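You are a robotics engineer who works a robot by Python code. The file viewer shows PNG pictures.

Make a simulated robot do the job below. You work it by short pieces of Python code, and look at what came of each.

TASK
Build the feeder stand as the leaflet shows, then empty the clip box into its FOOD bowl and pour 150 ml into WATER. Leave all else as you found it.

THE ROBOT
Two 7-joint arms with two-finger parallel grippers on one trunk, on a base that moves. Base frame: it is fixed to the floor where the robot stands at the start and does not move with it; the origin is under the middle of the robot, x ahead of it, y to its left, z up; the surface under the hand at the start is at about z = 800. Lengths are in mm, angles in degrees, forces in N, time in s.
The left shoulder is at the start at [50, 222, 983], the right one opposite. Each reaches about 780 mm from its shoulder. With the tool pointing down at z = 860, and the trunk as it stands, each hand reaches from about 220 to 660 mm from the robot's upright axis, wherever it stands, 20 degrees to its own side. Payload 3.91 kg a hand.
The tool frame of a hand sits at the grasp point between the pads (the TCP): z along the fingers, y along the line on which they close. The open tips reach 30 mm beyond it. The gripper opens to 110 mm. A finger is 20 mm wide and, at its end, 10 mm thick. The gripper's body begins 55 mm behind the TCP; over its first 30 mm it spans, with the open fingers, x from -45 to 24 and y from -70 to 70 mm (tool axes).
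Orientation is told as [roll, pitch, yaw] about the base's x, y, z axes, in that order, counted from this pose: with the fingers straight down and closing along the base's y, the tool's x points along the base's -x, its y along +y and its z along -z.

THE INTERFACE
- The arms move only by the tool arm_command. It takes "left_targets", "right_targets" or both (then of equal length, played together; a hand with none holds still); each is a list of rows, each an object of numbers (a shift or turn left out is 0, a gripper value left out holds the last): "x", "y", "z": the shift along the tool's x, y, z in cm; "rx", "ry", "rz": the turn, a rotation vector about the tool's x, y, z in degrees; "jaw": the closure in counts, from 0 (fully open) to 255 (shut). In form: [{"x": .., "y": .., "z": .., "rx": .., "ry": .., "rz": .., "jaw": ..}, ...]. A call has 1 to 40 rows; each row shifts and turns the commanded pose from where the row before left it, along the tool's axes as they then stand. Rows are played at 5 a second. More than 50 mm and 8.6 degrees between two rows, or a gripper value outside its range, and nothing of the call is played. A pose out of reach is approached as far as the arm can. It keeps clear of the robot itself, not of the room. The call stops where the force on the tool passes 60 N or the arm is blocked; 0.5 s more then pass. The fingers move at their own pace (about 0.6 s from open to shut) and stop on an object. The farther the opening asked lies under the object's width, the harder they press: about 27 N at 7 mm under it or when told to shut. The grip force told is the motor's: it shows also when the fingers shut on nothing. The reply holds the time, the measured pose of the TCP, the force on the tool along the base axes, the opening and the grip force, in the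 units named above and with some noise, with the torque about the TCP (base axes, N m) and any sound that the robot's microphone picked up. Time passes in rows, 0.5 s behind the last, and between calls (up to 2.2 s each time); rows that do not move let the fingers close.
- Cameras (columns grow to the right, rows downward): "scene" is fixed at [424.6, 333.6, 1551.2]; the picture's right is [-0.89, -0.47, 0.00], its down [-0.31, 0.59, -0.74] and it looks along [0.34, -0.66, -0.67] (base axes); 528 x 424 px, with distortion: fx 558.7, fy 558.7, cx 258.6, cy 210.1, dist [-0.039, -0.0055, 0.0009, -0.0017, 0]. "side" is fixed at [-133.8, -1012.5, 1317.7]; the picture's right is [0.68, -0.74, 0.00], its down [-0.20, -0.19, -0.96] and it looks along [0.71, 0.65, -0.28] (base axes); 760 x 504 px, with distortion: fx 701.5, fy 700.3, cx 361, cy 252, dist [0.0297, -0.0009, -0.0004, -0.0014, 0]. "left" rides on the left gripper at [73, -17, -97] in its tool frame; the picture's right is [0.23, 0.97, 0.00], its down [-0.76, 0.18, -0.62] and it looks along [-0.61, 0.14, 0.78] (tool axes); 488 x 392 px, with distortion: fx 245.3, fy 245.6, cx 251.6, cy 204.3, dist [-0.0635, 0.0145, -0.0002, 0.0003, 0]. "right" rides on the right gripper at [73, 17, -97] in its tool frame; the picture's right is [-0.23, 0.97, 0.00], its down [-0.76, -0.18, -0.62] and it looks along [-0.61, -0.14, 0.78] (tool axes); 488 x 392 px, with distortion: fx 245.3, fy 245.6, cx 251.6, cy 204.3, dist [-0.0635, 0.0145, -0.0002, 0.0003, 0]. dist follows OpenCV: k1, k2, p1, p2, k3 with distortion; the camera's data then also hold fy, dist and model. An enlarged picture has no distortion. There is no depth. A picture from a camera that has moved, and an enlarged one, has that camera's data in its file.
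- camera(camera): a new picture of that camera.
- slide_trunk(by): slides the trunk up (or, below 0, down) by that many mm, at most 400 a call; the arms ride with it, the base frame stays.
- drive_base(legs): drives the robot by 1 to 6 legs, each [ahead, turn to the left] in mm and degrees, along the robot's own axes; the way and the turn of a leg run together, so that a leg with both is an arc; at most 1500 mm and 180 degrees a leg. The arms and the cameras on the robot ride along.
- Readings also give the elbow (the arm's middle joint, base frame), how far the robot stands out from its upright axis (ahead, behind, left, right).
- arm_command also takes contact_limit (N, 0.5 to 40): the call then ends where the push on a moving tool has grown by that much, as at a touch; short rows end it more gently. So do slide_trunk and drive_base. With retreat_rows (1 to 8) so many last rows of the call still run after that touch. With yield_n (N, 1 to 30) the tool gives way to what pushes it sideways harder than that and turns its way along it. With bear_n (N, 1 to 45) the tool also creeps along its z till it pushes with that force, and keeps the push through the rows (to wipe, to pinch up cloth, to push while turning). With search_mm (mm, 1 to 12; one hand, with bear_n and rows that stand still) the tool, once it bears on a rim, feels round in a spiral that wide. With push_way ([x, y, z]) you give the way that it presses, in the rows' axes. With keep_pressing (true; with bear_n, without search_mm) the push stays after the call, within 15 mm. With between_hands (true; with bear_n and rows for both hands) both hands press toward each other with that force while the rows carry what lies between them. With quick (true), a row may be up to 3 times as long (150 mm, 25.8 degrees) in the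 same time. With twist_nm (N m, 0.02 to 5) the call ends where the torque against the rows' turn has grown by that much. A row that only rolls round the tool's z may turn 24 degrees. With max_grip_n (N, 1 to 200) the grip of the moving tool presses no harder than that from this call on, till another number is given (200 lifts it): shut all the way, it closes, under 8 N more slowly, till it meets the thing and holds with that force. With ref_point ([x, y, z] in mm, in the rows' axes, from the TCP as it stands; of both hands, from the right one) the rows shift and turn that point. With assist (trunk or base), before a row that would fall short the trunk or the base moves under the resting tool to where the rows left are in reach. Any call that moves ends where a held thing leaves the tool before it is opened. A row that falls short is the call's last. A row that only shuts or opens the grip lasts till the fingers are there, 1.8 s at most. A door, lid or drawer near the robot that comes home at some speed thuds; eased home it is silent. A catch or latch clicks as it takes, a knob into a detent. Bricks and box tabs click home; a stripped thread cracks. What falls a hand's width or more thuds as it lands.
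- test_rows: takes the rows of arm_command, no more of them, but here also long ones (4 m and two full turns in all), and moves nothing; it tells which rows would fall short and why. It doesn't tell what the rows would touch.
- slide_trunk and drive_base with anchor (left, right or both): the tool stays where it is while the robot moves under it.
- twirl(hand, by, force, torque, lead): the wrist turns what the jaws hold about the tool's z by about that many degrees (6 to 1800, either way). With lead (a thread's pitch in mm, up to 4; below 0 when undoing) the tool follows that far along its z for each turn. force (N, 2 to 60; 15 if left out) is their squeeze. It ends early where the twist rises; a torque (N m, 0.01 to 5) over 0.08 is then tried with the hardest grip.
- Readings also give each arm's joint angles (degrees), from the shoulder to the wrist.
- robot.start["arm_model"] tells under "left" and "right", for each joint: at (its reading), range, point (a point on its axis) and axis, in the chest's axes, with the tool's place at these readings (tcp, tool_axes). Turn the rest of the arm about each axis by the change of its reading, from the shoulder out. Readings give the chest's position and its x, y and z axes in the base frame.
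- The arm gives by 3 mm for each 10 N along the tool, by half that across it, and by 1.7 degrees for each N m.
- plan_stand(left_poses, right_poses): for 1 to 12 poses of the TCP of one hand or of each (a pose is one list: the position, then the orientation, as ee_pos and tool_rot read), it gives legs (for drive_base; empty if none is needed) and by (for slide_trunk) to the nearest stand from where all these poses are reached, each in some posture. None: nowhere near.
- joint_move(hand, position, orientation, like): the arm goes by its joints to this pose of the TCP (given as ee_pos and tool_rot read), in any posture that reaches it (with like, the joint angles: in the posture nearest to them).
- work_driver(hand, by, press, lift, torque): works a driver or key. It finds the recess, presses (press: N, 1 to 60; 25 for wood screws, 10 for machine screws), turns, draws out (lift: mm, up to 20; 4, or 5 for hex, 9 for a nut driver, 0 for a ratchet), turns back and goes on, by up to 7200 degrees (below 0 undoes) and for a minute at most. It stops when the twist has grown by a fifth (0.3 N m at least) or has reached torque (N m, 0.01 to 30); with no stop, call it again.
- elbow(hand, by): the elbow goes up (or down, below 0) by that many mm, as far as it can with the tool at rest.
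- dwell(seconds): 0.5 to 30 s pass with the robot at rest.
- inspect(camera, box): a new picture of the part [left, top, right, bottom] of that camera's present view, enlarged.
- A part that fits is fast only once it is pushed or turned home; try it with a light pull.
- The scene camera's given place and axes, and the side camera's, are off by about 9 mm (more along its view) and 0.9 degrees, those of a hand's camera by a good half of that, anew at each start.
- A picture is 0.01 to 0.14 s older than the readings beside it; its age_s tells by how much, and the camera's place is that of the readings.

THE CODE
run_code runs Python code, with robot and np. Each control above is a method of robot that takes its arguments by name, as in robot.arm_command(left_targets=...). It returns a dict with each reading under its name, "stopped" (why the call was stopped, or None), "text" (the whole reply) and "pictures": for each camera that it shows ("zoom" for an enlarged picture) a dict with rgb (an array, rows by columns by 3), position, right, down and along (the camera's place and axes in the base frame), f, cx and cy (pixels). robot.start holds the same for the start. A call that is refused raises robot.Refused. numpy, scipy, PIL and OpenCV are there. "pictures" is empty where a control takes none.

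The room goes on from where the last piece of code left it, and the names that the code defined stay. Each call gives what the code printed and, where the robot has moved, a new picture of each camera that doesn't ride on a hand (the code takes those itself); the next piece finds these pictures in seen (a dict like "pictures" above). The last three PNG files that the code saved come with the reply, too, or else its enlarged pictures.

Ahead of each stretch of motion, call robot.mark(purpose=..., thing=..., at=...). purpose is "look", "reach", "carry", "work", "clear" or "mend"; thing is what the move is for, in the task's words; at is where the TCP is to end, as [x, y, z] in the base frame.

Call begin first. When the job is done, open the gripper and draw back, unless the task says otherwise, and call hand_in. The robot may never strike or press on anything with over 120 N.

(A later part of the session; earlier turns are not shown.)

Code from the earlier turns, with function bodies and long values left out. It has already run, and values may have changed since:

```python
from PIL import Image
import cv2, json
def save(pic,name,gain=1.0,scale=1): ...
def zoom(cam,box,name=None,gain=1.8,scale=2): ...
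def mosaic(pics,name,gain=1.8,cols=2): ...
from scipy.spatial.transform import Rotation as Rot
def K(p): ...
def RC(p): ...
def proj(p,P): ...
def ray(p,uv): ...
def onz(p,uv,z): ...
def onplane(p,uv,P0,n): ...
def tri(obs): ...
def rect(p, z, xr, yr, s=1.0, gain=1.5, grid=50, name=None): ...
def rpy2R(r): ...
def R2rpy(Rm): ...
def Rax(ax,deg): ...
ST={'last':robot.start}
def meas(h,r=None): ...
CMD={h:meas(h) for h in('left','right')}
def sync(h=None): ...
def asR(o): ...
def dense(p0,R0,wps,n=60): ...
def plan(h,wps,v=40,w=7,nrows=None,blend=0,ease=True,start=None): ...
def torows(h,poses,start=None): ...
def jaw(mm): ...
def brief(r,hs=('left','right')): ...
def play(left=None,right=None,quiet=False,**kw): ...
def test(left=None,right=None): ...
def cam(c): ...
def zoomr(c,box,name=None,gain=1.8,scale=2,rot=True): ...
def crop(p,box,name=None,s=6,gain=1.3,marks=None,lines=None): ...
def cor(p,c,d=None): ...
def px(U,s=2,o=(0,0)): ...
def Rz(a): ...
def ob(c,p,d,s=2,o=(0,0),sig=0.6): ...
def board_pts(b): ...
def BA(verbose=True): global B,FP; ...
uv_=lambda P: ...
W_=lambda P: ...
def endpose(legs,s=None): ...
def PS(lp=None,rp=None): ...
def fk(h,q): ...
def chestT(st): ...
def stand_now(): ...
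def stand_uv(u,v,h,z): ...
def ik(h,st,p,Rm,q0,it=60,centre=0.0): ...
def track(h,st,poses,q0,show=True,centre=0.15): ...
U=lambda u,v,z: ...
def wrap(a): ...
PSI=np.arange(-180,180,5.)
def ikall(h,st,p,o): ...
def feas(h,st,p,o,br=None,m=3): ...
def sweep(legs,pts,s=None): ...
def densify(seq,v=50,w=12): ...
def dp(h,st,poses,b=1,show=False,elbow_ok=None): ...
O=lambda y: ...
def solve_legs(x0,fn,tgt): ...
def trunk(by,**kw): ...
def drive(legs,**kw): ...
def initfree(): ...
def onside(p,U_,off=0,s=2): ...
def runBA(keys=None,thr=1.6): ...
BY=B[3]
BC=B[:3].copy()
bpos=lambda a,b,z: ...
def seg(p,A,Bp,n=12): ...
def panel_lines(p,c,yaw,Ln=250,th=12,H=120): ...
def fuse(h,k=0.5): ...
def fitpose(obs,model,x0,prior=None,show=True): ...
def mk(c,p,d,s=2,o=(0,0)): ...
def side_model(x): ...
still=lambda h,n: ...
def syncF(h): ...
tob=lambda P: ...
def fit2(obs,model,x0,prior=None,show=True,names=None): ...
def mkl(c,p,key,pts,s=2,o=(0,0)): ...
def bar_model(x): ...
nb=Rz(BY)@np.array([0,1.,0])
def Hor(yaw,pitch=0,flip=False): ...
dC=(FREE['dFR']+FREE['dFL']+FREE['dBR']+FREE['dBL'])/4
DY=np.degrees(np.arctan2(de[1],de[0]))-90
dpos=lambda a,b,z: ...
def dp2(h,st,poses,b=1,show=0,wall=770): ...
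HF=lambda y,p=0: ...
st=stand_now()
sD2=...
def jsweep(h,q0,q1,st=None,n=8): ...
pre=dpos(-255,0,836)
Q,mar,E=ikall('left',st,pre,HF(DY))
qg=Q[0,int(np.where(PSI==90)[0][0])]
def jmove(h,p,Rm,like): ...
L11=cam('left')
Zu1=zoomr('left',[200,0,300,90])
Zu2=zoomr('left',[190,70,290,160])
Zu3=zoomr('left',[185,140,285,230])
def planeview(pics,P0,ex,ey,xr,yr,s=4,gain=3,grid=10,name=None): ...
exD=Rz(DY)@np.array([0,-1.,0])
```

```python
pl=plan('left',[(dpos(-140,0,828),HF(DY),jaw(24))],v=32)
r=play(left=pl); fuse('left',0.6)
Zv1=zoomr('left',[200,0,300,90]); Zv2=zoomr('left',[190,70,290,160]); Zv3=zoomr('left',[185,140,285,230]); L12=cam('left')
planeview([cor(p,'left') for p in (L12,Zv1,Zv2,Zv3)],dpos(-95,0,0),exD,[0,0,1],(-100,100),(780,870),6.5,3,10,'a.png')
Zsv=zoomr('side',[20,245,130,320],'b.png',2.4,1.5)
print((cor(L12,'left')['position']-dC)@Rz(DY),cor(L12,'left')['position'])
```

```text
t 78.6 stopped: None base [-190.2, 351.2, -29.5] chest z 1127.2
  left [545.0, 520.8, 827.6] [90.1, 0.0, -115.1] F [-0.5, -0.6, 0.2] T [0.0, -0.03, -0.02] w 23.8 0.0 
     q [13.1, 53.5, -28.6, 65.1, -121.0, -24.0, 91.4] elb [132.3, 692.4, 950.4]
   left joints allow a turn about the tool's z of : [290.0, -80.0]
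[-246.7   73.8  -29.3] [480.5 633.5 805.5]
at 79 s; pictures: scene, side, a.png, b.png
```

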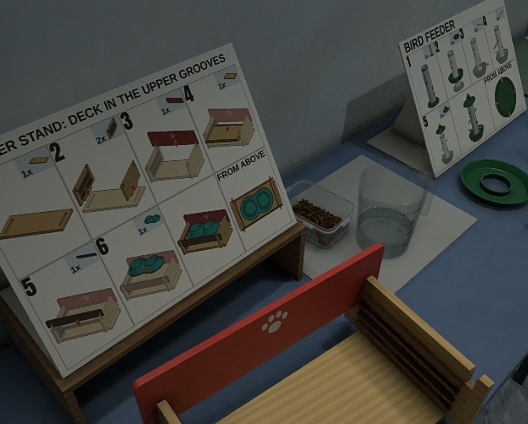

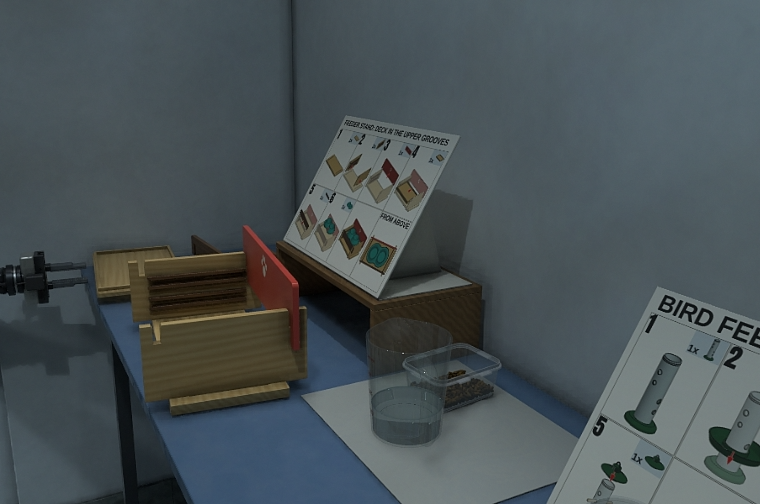

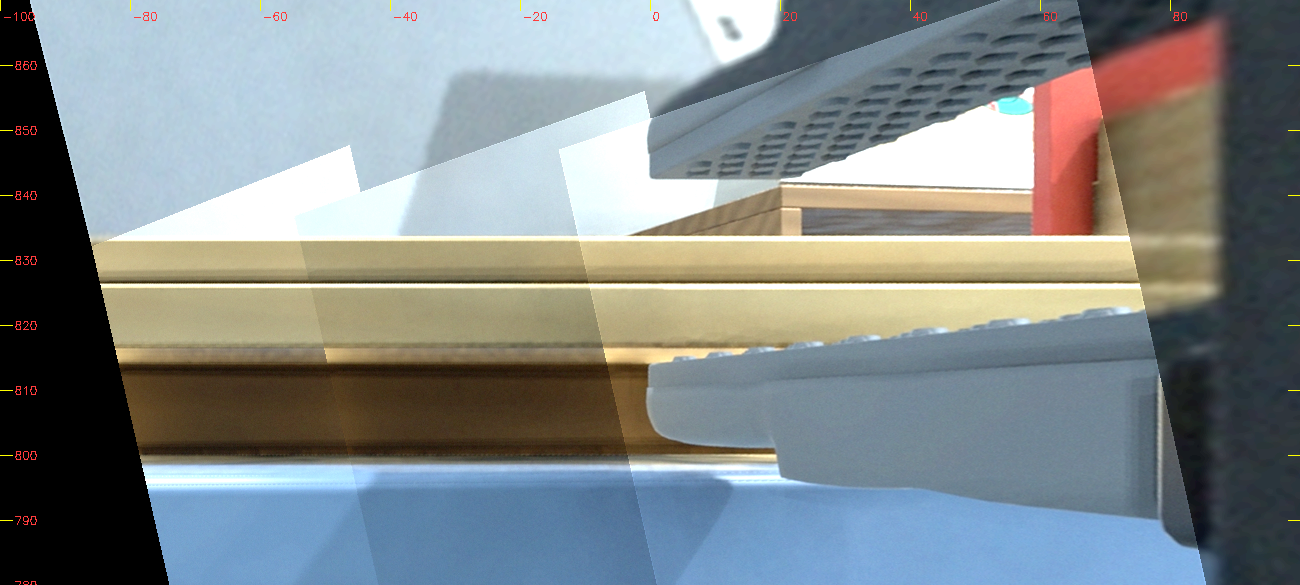

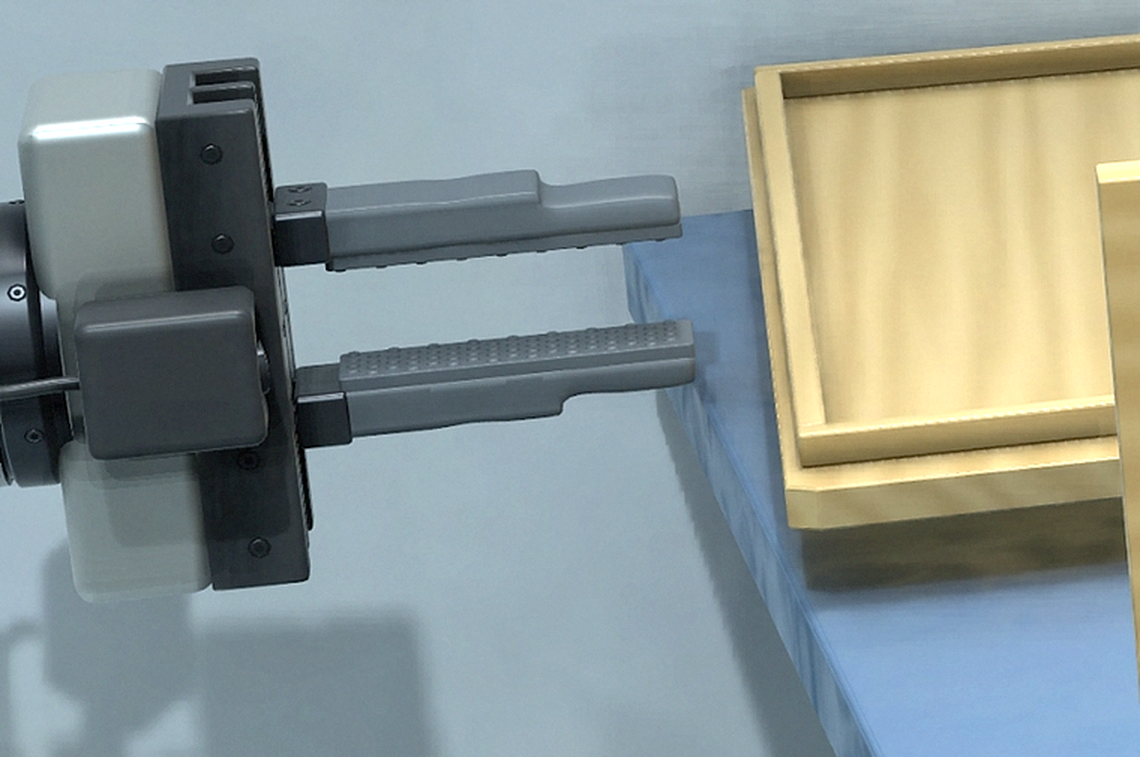

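```python
p,Rm=CMD['left']; z0=p[2]+1.3
pl=[(np.r_[p[:2],z0]+Rm[:,2]*4,Rm,None)]
pl+=plan('left',[(dpos(-88.5,0,z0),Rm)],v=5,ease=False,start=pl[-1][:2])
r=play(left=pl,contact_limit=6)
if not r['stopped']:
    p,Rm=CMD['left']
    r=play(left=[(p-[0,0,0.8],Rm,255),(p-[0,0,0.8],Rm,255)])
G4=meas('left')
Zw=[zoomr('left',b) for b in ([200,0,300,90],[190,70,290,160],[185,140,285,230])]; L13=cam('left')
planeview([cor(p,'left') for p in [L13]+Zw],dpos(-95,0,0),exD,[0,0,1],(-100,60),(785,860),8,3,10,'a.png')
Zsv=zoomr('side',[40,240,150,315],'b.png',2.4,1.5)
```

```text
t 81.1 stopped: None base [-190.2, 351.2, -29.5] chest z 1127.2
  left [593.3, 500.1, 828.2] [90.1, 0.1, -115.1] F [-0.7, 0.8, -0.3] T [-0.01, 0.01, 0.03] w 23.8 0.1 
     q [30.1, 48.7, -41.7, 49.1, -129.0, -25.4, 102.0] elb [169.9, 649.1, 954.2]
   left joints allow a turn about the tool's z of : [290.0, -70.0]
t 82.7 stopped: None base [-190.2, 351.2, -29.5] chest z 1127.2
  left [593.5, 499.2, 828.0] [89.6, 0.0, -115.4] F [-1.7, -1.0, -0.2] T [0.07, 0.18, -0.07] w 17.7 26.7 
     q [30.4, 49.0, -42.3, 49.2, -129.2, -24.9, 102.7] elb [175.5, 645.9, 956.6]
   left joints allow a turn about the tool's z of : [290.0, -70.0]
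at 83 s; pictures: scene, side, a.png, b.png
```

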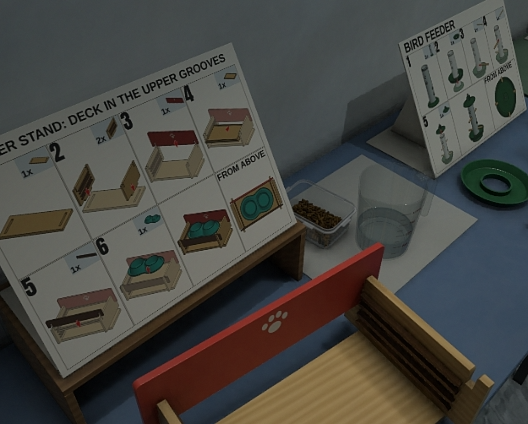

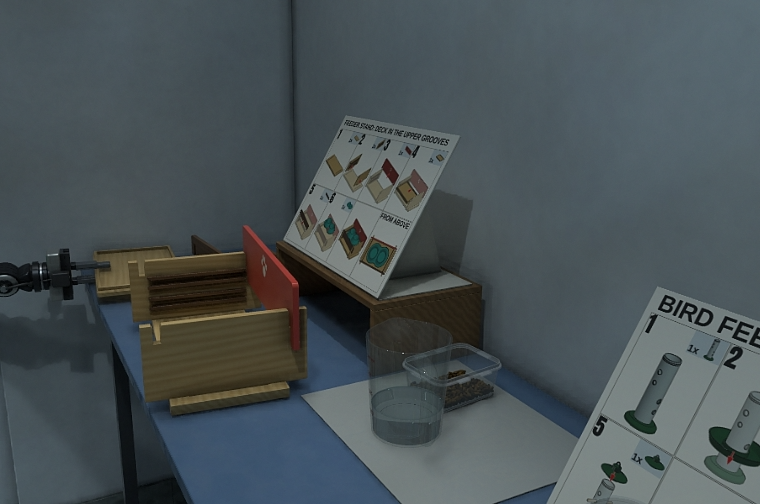

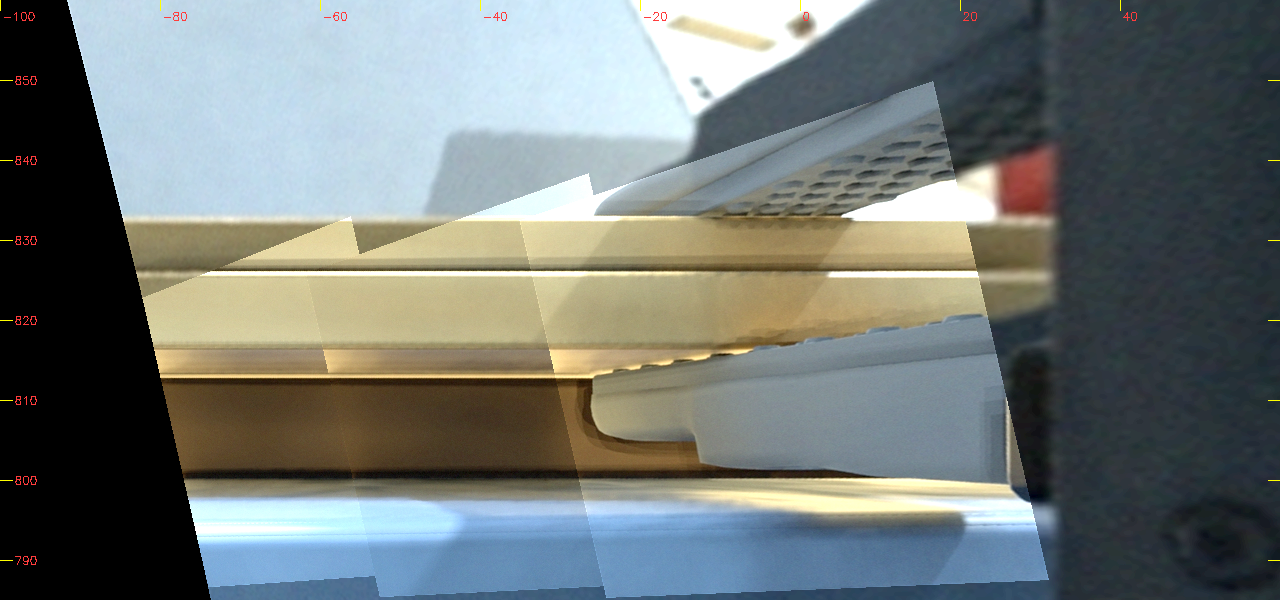

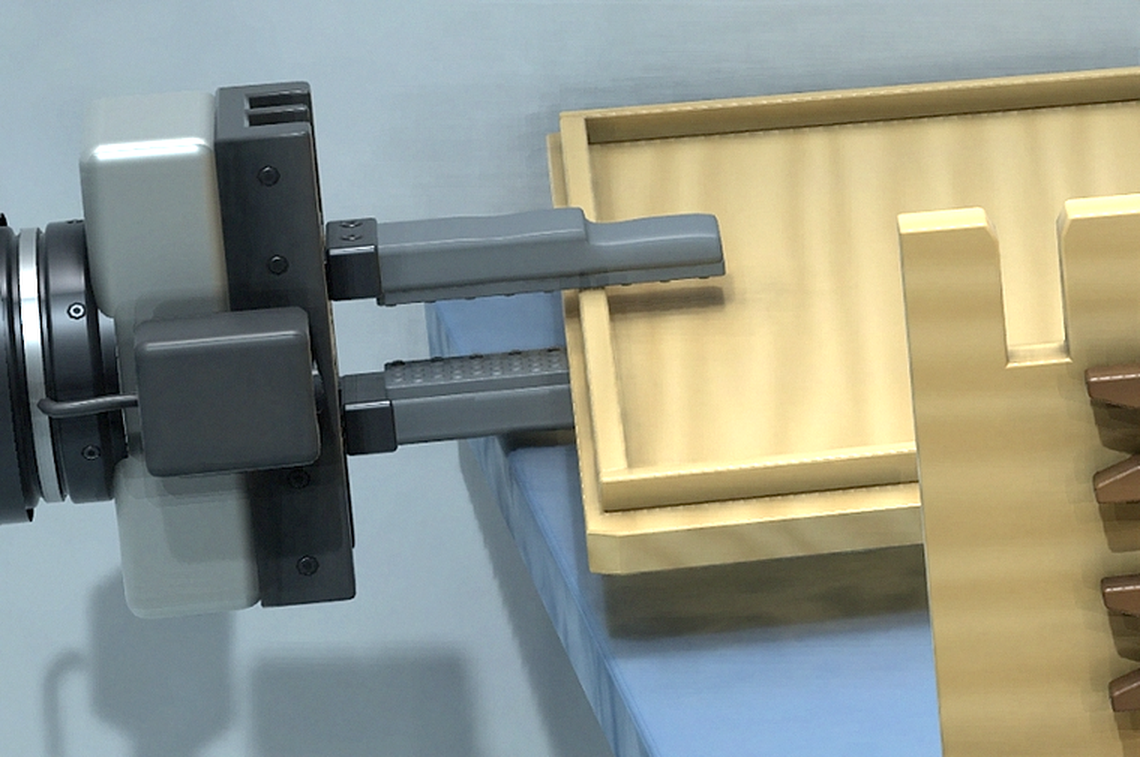

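```python
Zg=zoomr('side',[125,255,200,320],'a.png',2.6,1.5)
Zg2=zoomr('scene',[410,330,500,424],'b.png',3.0)
zg=cor(Zg,'side'); exB=Rz(BY)@np.array([1.,0,0])
planeview([zg],bpos(0,155.4,0),exB,[0,0,1],(-135,-20),(835,945),8,2.6,5,'c.png')
```

```text
at 83 s; pictures: a.png, b.png, c.png
```

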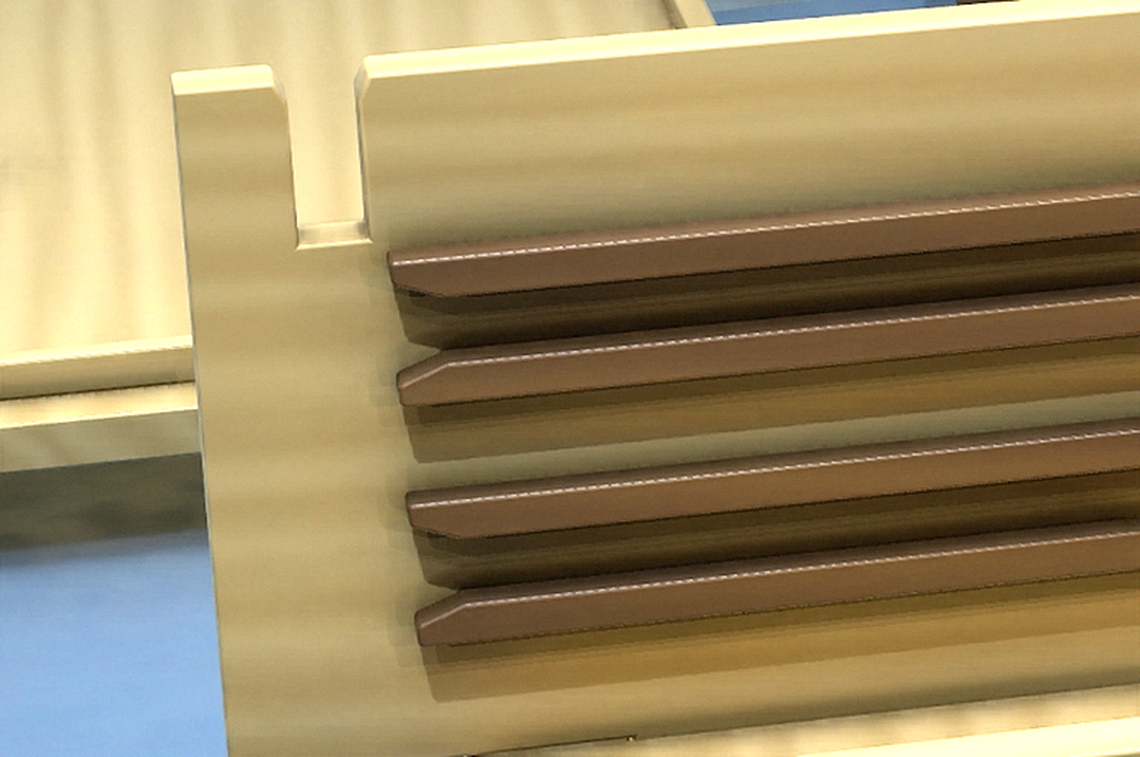

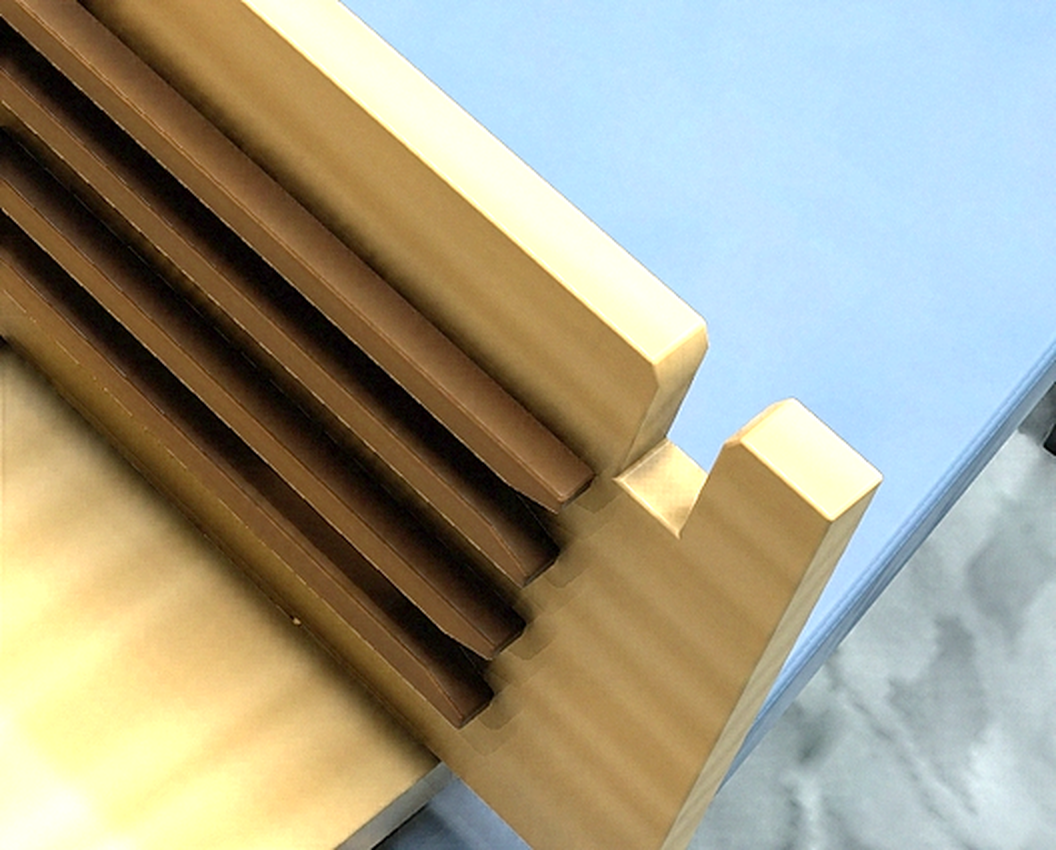

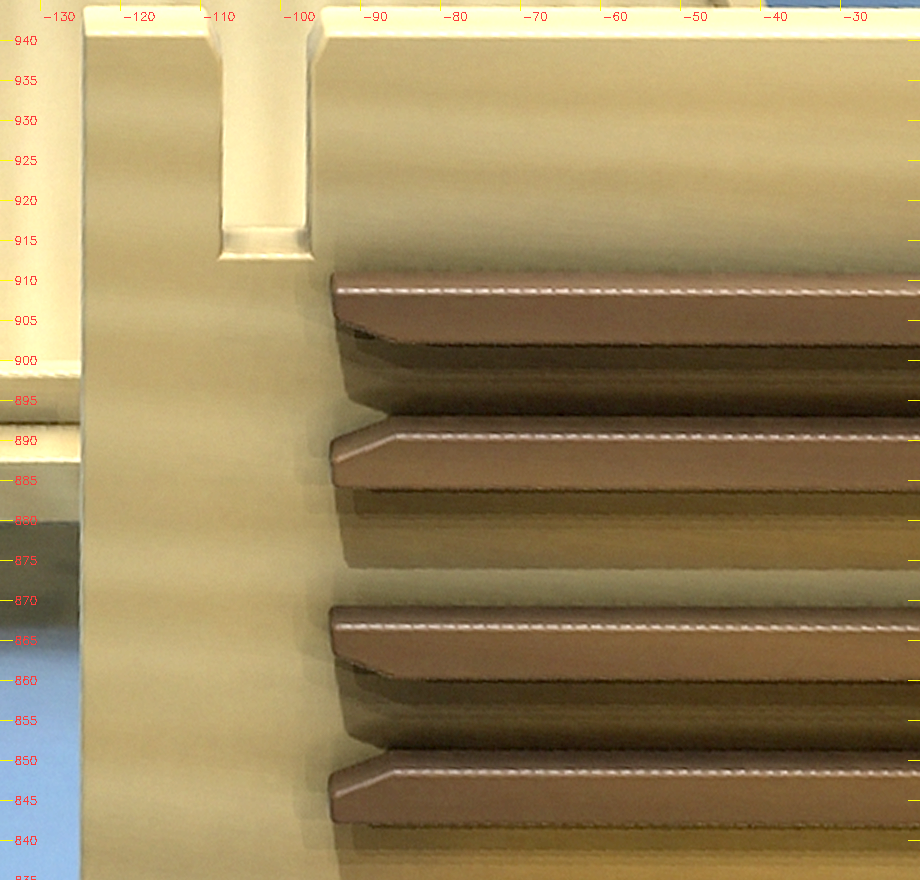

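```python
p,Rm=CMD['left']; zI=902.0
carry4=[(p+[0,0,30]-Rm[:,2]*6,Rm),(bpos(-290,455,zI),HF(DY-0.8)),(bpos(-340,350,zI+2),HF(BY)),(bpos(-340,40,zI+2),HF(BY)),(bpos(-322,0,zI),HF(BY))]
t=test(left=plan('left',carry4+[(bpos(-86,0,zI),HF(BY))],v=40,w=8,ease=False))
if 'every row' in t['text']:
    robot.mark(purpose='carry',thing='deck to the upper grooves',at=[float(a) for a in bpos(-322,0,zI)])
    pl=plan('left',carry4[:1],v=12,ease=False); pl+=plan('left',carry4[1:],v=32,w=5,blend=0.8,start=pl[-1][:2]); print(len(pl))
    r=play(left=pl); P4=meas('left')
    Zb1=zoomr('side',[0,260,200,400],'a.png',2.2,1.5)
    Za1=zoomr('scene',[400,330,528,424],'b.png',2.2)
    L14=cam('left'); save(L14,'c.png',1.8,2)
```

```text
every row is in reach
23
t 88.0 stopped: None base [-190.2, 351.3, -29.5] chest z 1128.8
  left [246.8, 113.4, 905.3] [89.8, -0.1, -117.3] F [1.2, 0.3, -4.5] T [0.21, 0.38, 0.0] w 17.7 27.3 
     q [14.9, 4.2, -52.0, 100.6, -64.8, -58.8, -19.1] elb [44.2, 481.1, 845.6]
   left joints allow a turn about the tool's z of : [230.0, -40.0]
at 88 s; pictures: scene, side, a.png, b.png, c.png
```

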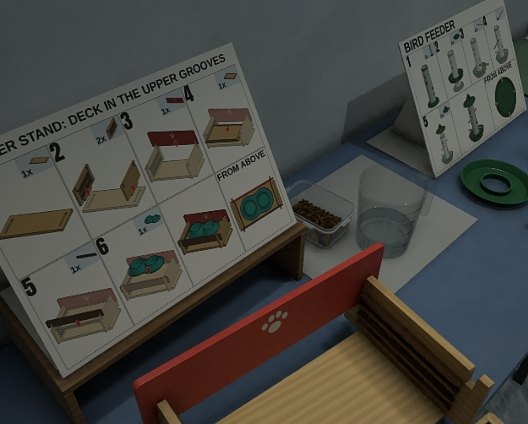

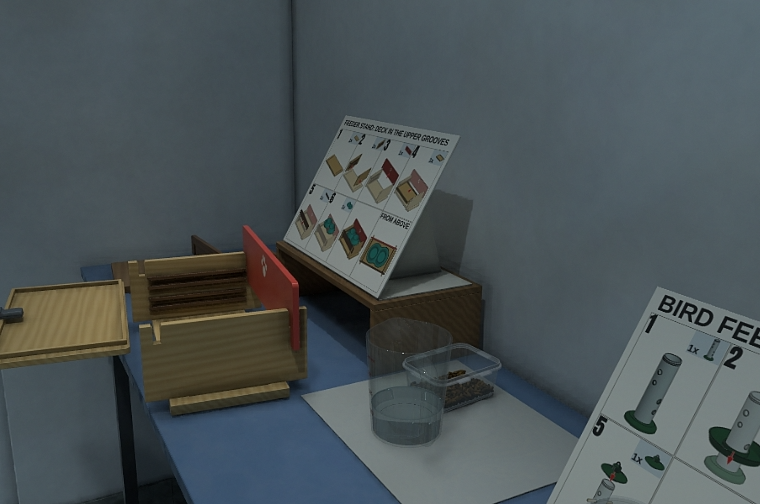

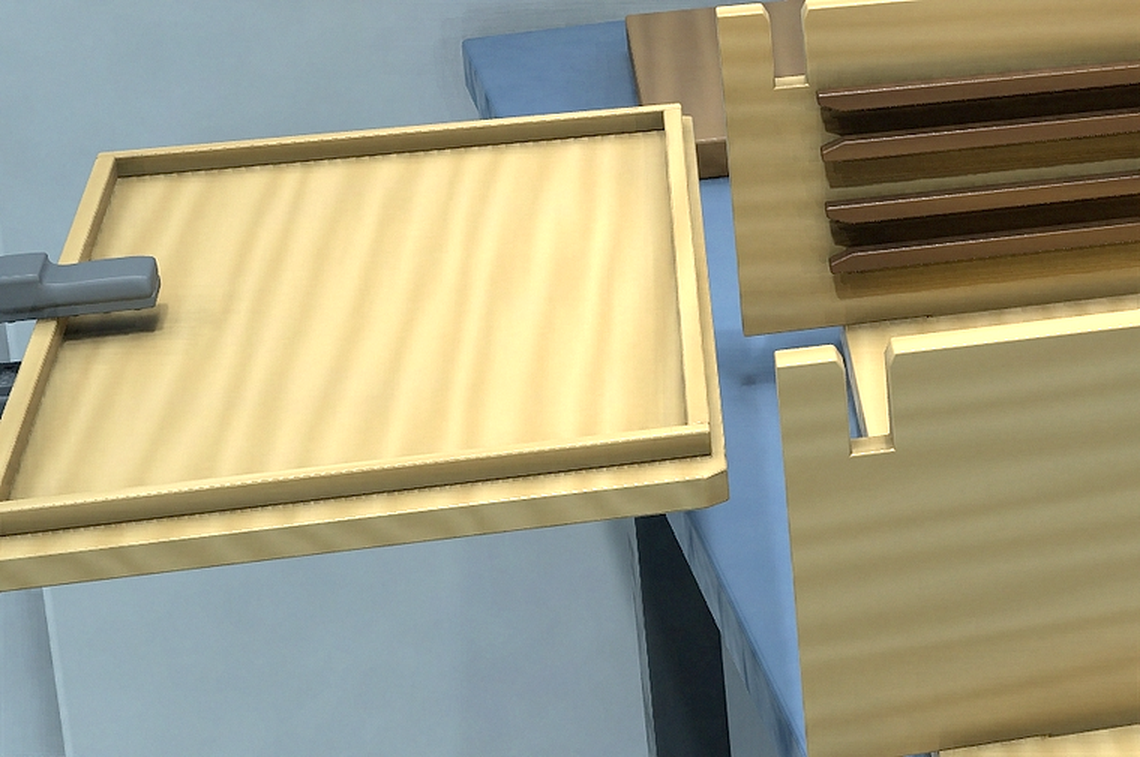

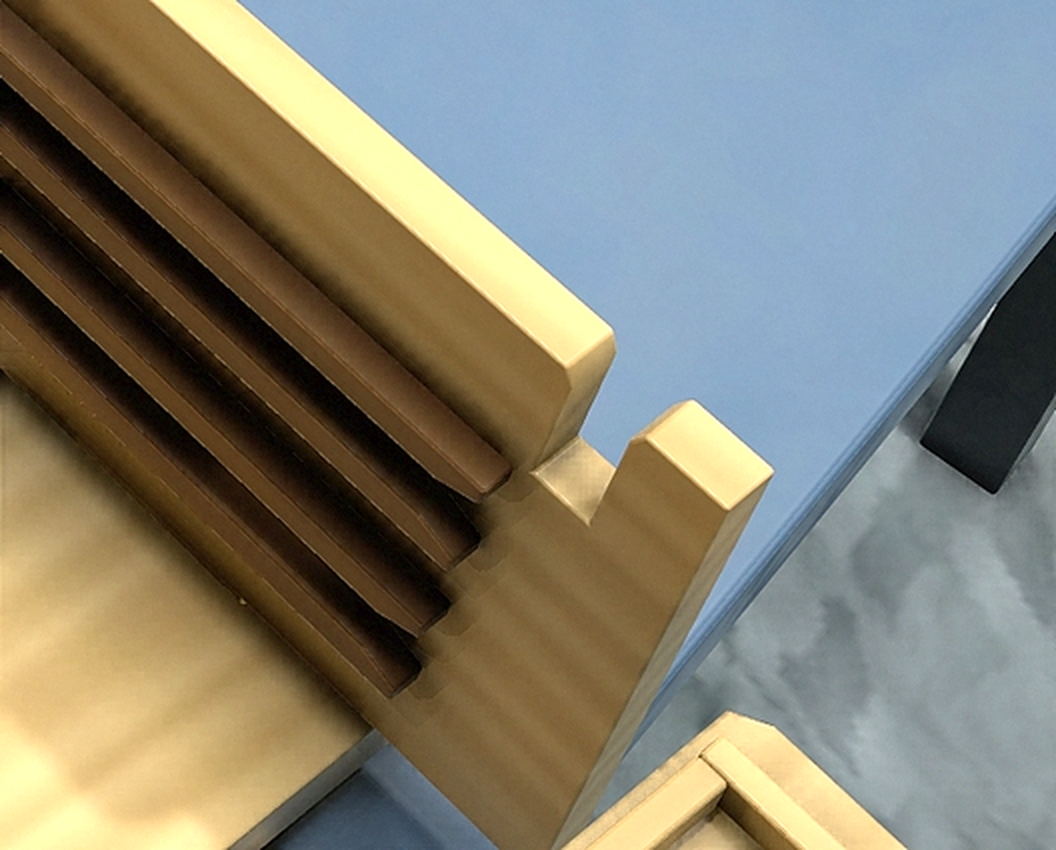

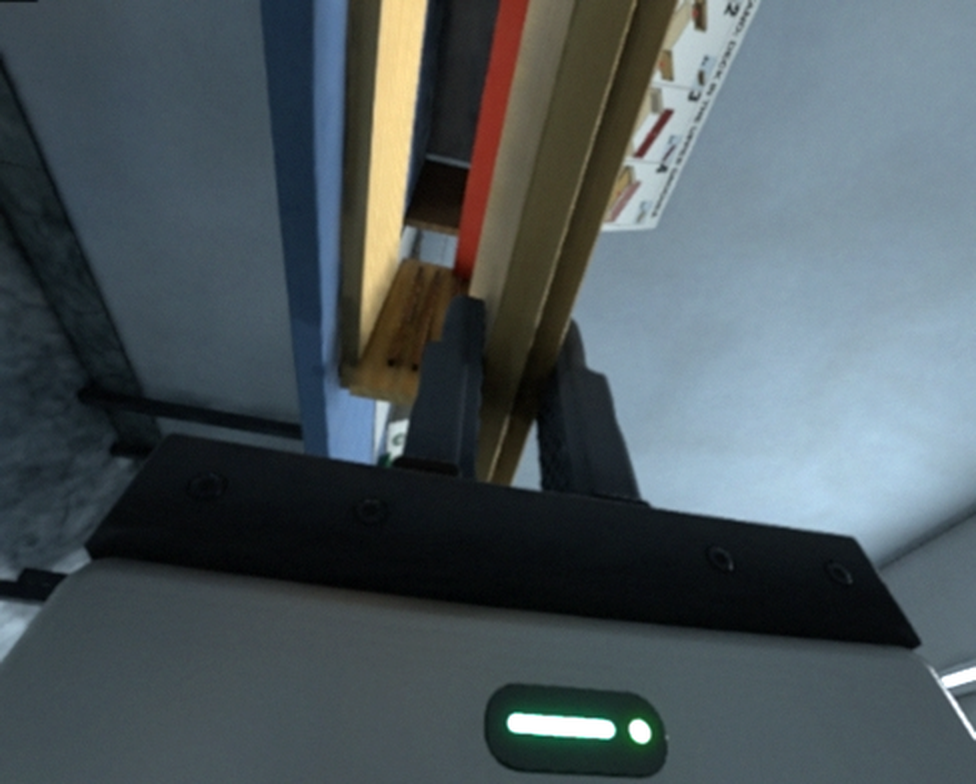

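```python
Zh1=zoomr('left',[165,0,345,150],'a.png',2.2)
Zh2=zoomr('side',[100,265,180,365],'b.png',2.2,1.5)
```

```text
at 88 s; pictures: a.png, b.png
```

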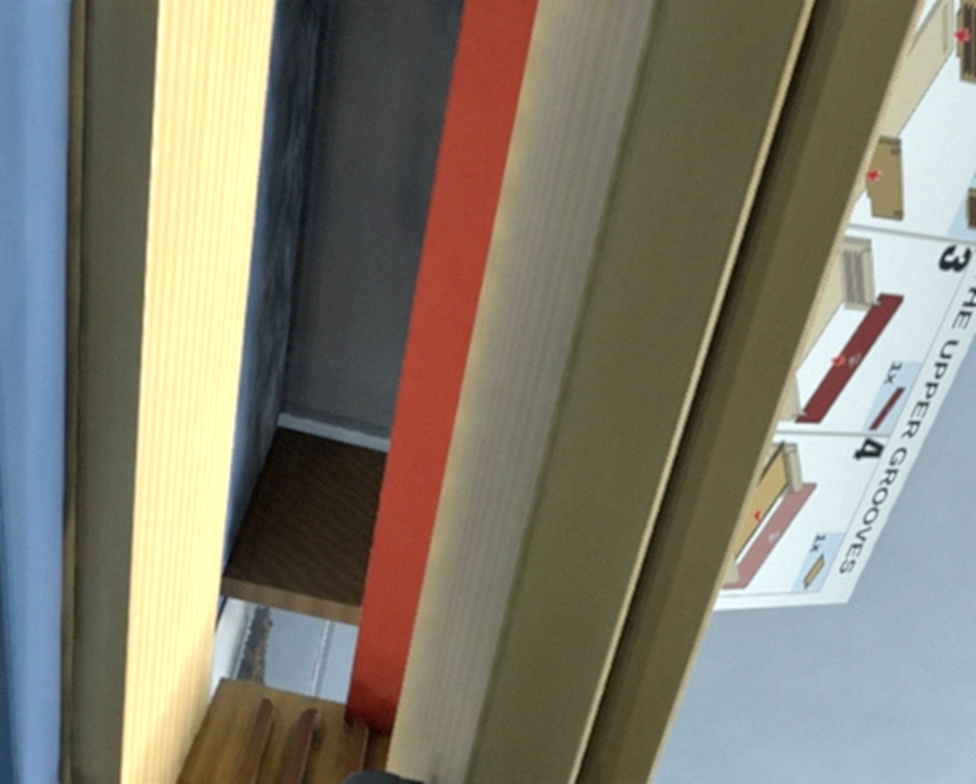

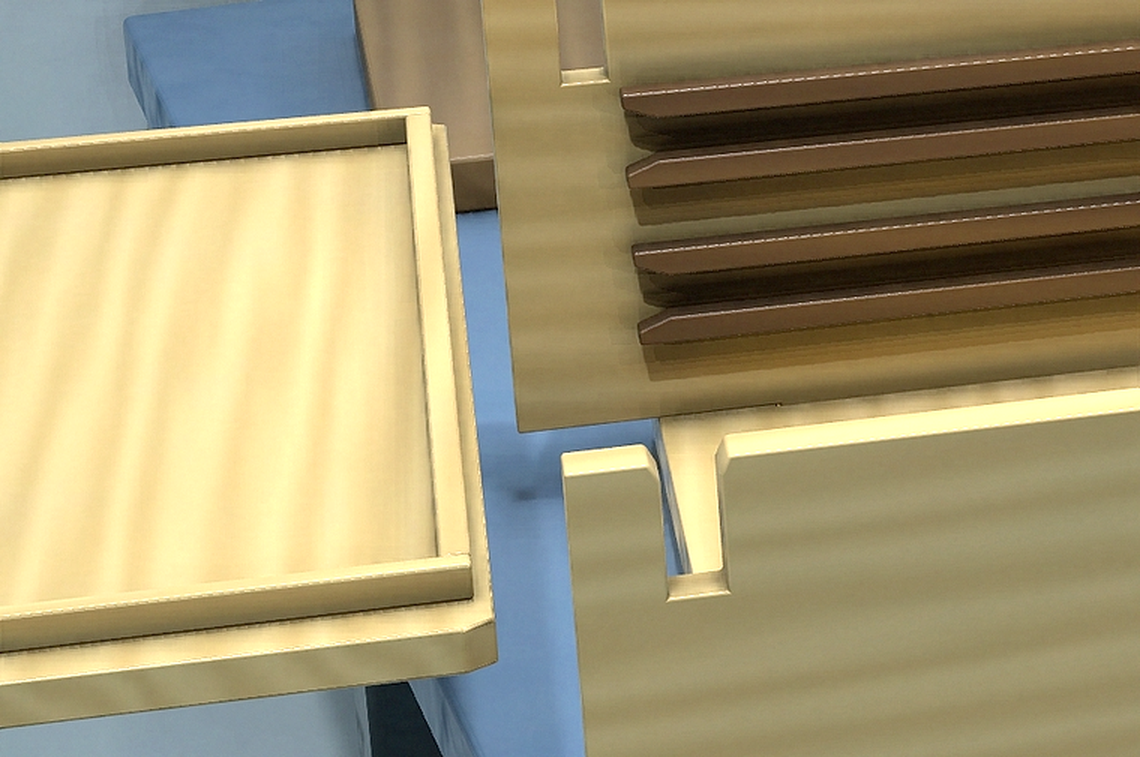

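```python
def edgepts(p,A,Bp,n=14,w=4,s=2,sign=0):
    A=px(A,s);Bp=px(Bp,s); d=(Bp-A)/np.linalg.norm(Bp-A); nn=np.array([-d[1],d[0]]); im=cv2.GaussianBlur(p['rgb'].astype(np.float32),(0,0),0.7); out=[]
    ts=np.arange(-w,w+.01,0.25)
    for t in np.linspace(0.04,0.96,n):
        c=A+(Bp-A)*t; prof=0
        for k in range(-5,6):
            q=(c+d*k)[None]+ts[:,None]*nn; prof=prof+cv2.remap(im,q[:,0:1].astype(np.float32),q[:,1:2].astype(np.float32),cv2.INTER_LINEAR,borderMode=cv2.BORDER_REPLICATE)[:,0]
        g=np.gradient(prof,axis=0); g=np.linalg.norm(g,axis=1) if sign==0 else np.maximum(sign*g.sum(1),0)
        i=g.argmax(); lo,hi=max(i-5,0),min(i+6,len(g)); ww=np.maximum(g[lo:hi]-0.6*g[i],0); out.append(c+nn*(ts[lo:hi]@ww/ww.sum()))
    out=np.array(out); t=(out-A)@d; e=(out-A)@nn; ok=np.ones(len(t),bool)
    for _ in range(3):
        c=np.polyfit(t[ok],e[ok],1); rr=np.abs(e-np.polyval(c,t)); ok=rr<max(2.5*np.median(rr)/0.67,0.2)
    return [A+d*tt+nn*np.polyval(c,tt) for tt in (t[0],t[-1])]
zh=cor(Zh1,'left'); print('cam',tob(zh['position']))
for nm,a,A,Bp in (('board front',-90,(157,2),(121,782)),('board back',90,(274,2),(222,580)),('red bottom',97.5,(463,2),(347,715)),('deck back bottom',-138,(537,2),(388,780)),('deck front bottom',-328,(655,2),(470,782)),('deck front top',-328,(811,2),(578,782)),('rim top',-324.5,(925,2),(655,782))):
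    e=edgepts(Zh1,A,Bp); X=tob(onplane(zh,e,bpos(a,0,0),exB))+[0,0,BC[2]]; print(nm,X[:,1:].tolist() and np.round(X[:,1:],1).tolist(),'roll %.2f'%np.degrees((X[0,2]-X[1,2])/(X[0,1]-X[1,1])))
def deck_model(x):
    a,b,z,r_,pt,yw,Lr,Wr,wr,Lp,Wp,ch=x; Rm=Rz(BY)@Rot.from_euler('xyz',[r_,pt,yw],degrees=True).as_matrix(); c=bpos(a,b,z); P={}
    for f,sa in(('F',-1),('B',1)):
        for s,sb in(('R',-1),('L',1)):
            P[f+s]=(sa*Wr/2,sb*Lr/2,17.8); P[f+s+'i']=(sa*(Wr/2-wr),sb*(Lr/2-wr),17.8)
            for nm,zz in(('t',10),('b',0)):
                P[f+s+'e'+nm]=(sa*Wp/2,sb*(Lp/2-ch),zz); P[f+s+'s'+nm]=(sa*(Wp/2-ch),sb*Lp/2,zz)
    return {k:c+Rm@np.array(v) for k,v in P.items()}
DN='a b z roll pitch yaw Lr Wr wr Lp Wp ch'
o=mk('side',Zb1,{'BL':(681,103),'FL':(98,153),'BR':(709,430),'BLi':(663,110),'FLi':(115,158),'BRi':(688,423)},1.5)+mkl('side',Zb1,('FRsb','BRsb'),[(1,590),(700,507)],1.5)
o+=mk('side',Zh2,{'BL':(429,106),'BLi':(406,116),'BR':(470,563),'BRi':(439,556),'BRst':(466,632),'BRsb':(469,672),'BRet':(494,620),'BReb':(496,661)},1.5)
o+=mk('scene',Za1,{'BR':(721,738),'BRi':(727,782),'BRet':(729,712),'BRst':(774,726)})
tb=tob(P4[0])[0]; print('tcp',tb)
xd=fit2(o,deck_model,[tb[0]+88.5,tb[1],894,0,0,-0.4,302.4,182.6,5.8,329.5,190,4.5],[3,3,5,1,1.5,1,.7,.7,.3,1.5,1,1],names=DN)
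print('stand check: side L inner top front',tob(onplane(cor(Zb1,'side'),px((717,13),1.5),bpos(0,165.4,0),nb)),'R outer',tob(onplane(cor(Zh2,'side'),px((563,476),1.5),bpos(0,-177.4,0),nb)),'scene R',tob(onz(cor(Za1,'scene'),px([(727,509),(774,471)]),937.4)))
```

```text
cam [[-426.7   75.7   66.9]]
board front [[66.8, 817.7], [-101.6, 817.9]] roll -0.08
board back [[72.5, 818.6], [-99.6, 818.9]] roll -0.10
red bottom [[84.9, 878.4], [-145.9, 878.5]] roll -0.01
deck back bottom [[83.4, 894.0], [-60.3, 894.0]] roll -0.04
deck front bottom [[79.9, 894.5], [30.7, 894.6]] roll -0.08
deck front top [[82.1, 904.2], [32.9, 904.3]] roll -0.16
rim top [[84.0, 911.4], [33.0, 911.6]] roll -0.19
tcp [-320.3    1.    87.9]
a=-232.28±0.29; b=1.14±0.54; z=894.93±0.39; roll=-0.00±0.12; pitch=0.54±0.25; yaw=-0.67±0.09; Lr=302.35±0.67; Wr=182.82±0.53; wr=5.68±0.26; Lp=329.72±1.14; Wp=189.48±0.88; ch=4.86±0.49
res [-0.1  0.3 -0.  -0.1 -0.5 -0.2  0.2  0.1 -0.  -0.5 -1.   0.4 -0.8 -1.2  0.2  0.3 -0.  -0.  -0.7  0.1 -0.8 -0.1 -0.5 -1.  -0.2  0.9 -1.1 -1.2 -0.7  0.5 -0.4
 -1.5 -0.2 -0.1 -1.1 -0.2 -0.8 -2.1 -0.2  0.   0.2 -0.   0.4 -0.3 -0.1  0.3 -0.4  0.1 -0.5  0.4]
stand check: side L inner top front [[-124.1  165.4  121.8]] R outer [[-124.1 -177.4  120.4]] scene R [[-124.6 -165.1  120. ]
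 [-124.7 -176.4  120. ]]
at 88 s; pictures: none, as the robot has not moved
```

```python
robot.mark(purpose='work',thing='deck into the upper grooves',at=[float(a) for a in bpos(-88,0,901)])
def corrected(pose,centre,dpos_,drot):
    p,Rm=pose; D=Rz(BY)@Rot.from_euler('xyz',drot,degrees=True).as_matrix()@Rz(BY).T
    return centre+D@(p-centre)+Rz(BY)@np.array(dpos_,float), D@Rm
p1,R1=corrected(CMD['left'],bpos(xd[0],xd[1],xd[2]),[0,-1.0,-4.0],[0,-0.45,0.65])
pl=[(p1+exB*3,R1,None)]+plan('left',[(p1+exB*38,R1)],v=5,ease=False,start=(p1+exB*3,R1))
r=play(left=pl,contact_limit=6); P5=meas('left'); print(tob(P5[0]),tob(CMD['left'][0]))
Zh2=zoomr('side',[100,265,180,365],'b.png',2.2,1.5)
Za1=zoomr('scene',[400,330,528,424],'a.png',2.2)
Zh1=zoomr('left',[165,0,345,150],'c.png',2.2)
```

```text
t 90.1 stopped: None base [-190.2, 351.2, -29.5] chest z 1128.8
  left [277.5, 93.6, 897.7] [90.0, -0.1, -116.3] F [0.0, -0.3, -4.5] T [0.19, 0.39, 0.0] w 17.7 26.8 
     q [19.5, 1.8, -49.9, 92.0, -64.8, -56.1, -15.7] elb [59.6, 456.4, 852.9]
   left joints allow a turn about the tool's z of : [230.0, -60.0]
[[-283.9   -2.8   80.3]] [[-284.    -2.    79.9]]
at 90 s; pictures: scene, side, b.png, a.png, c.png
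```

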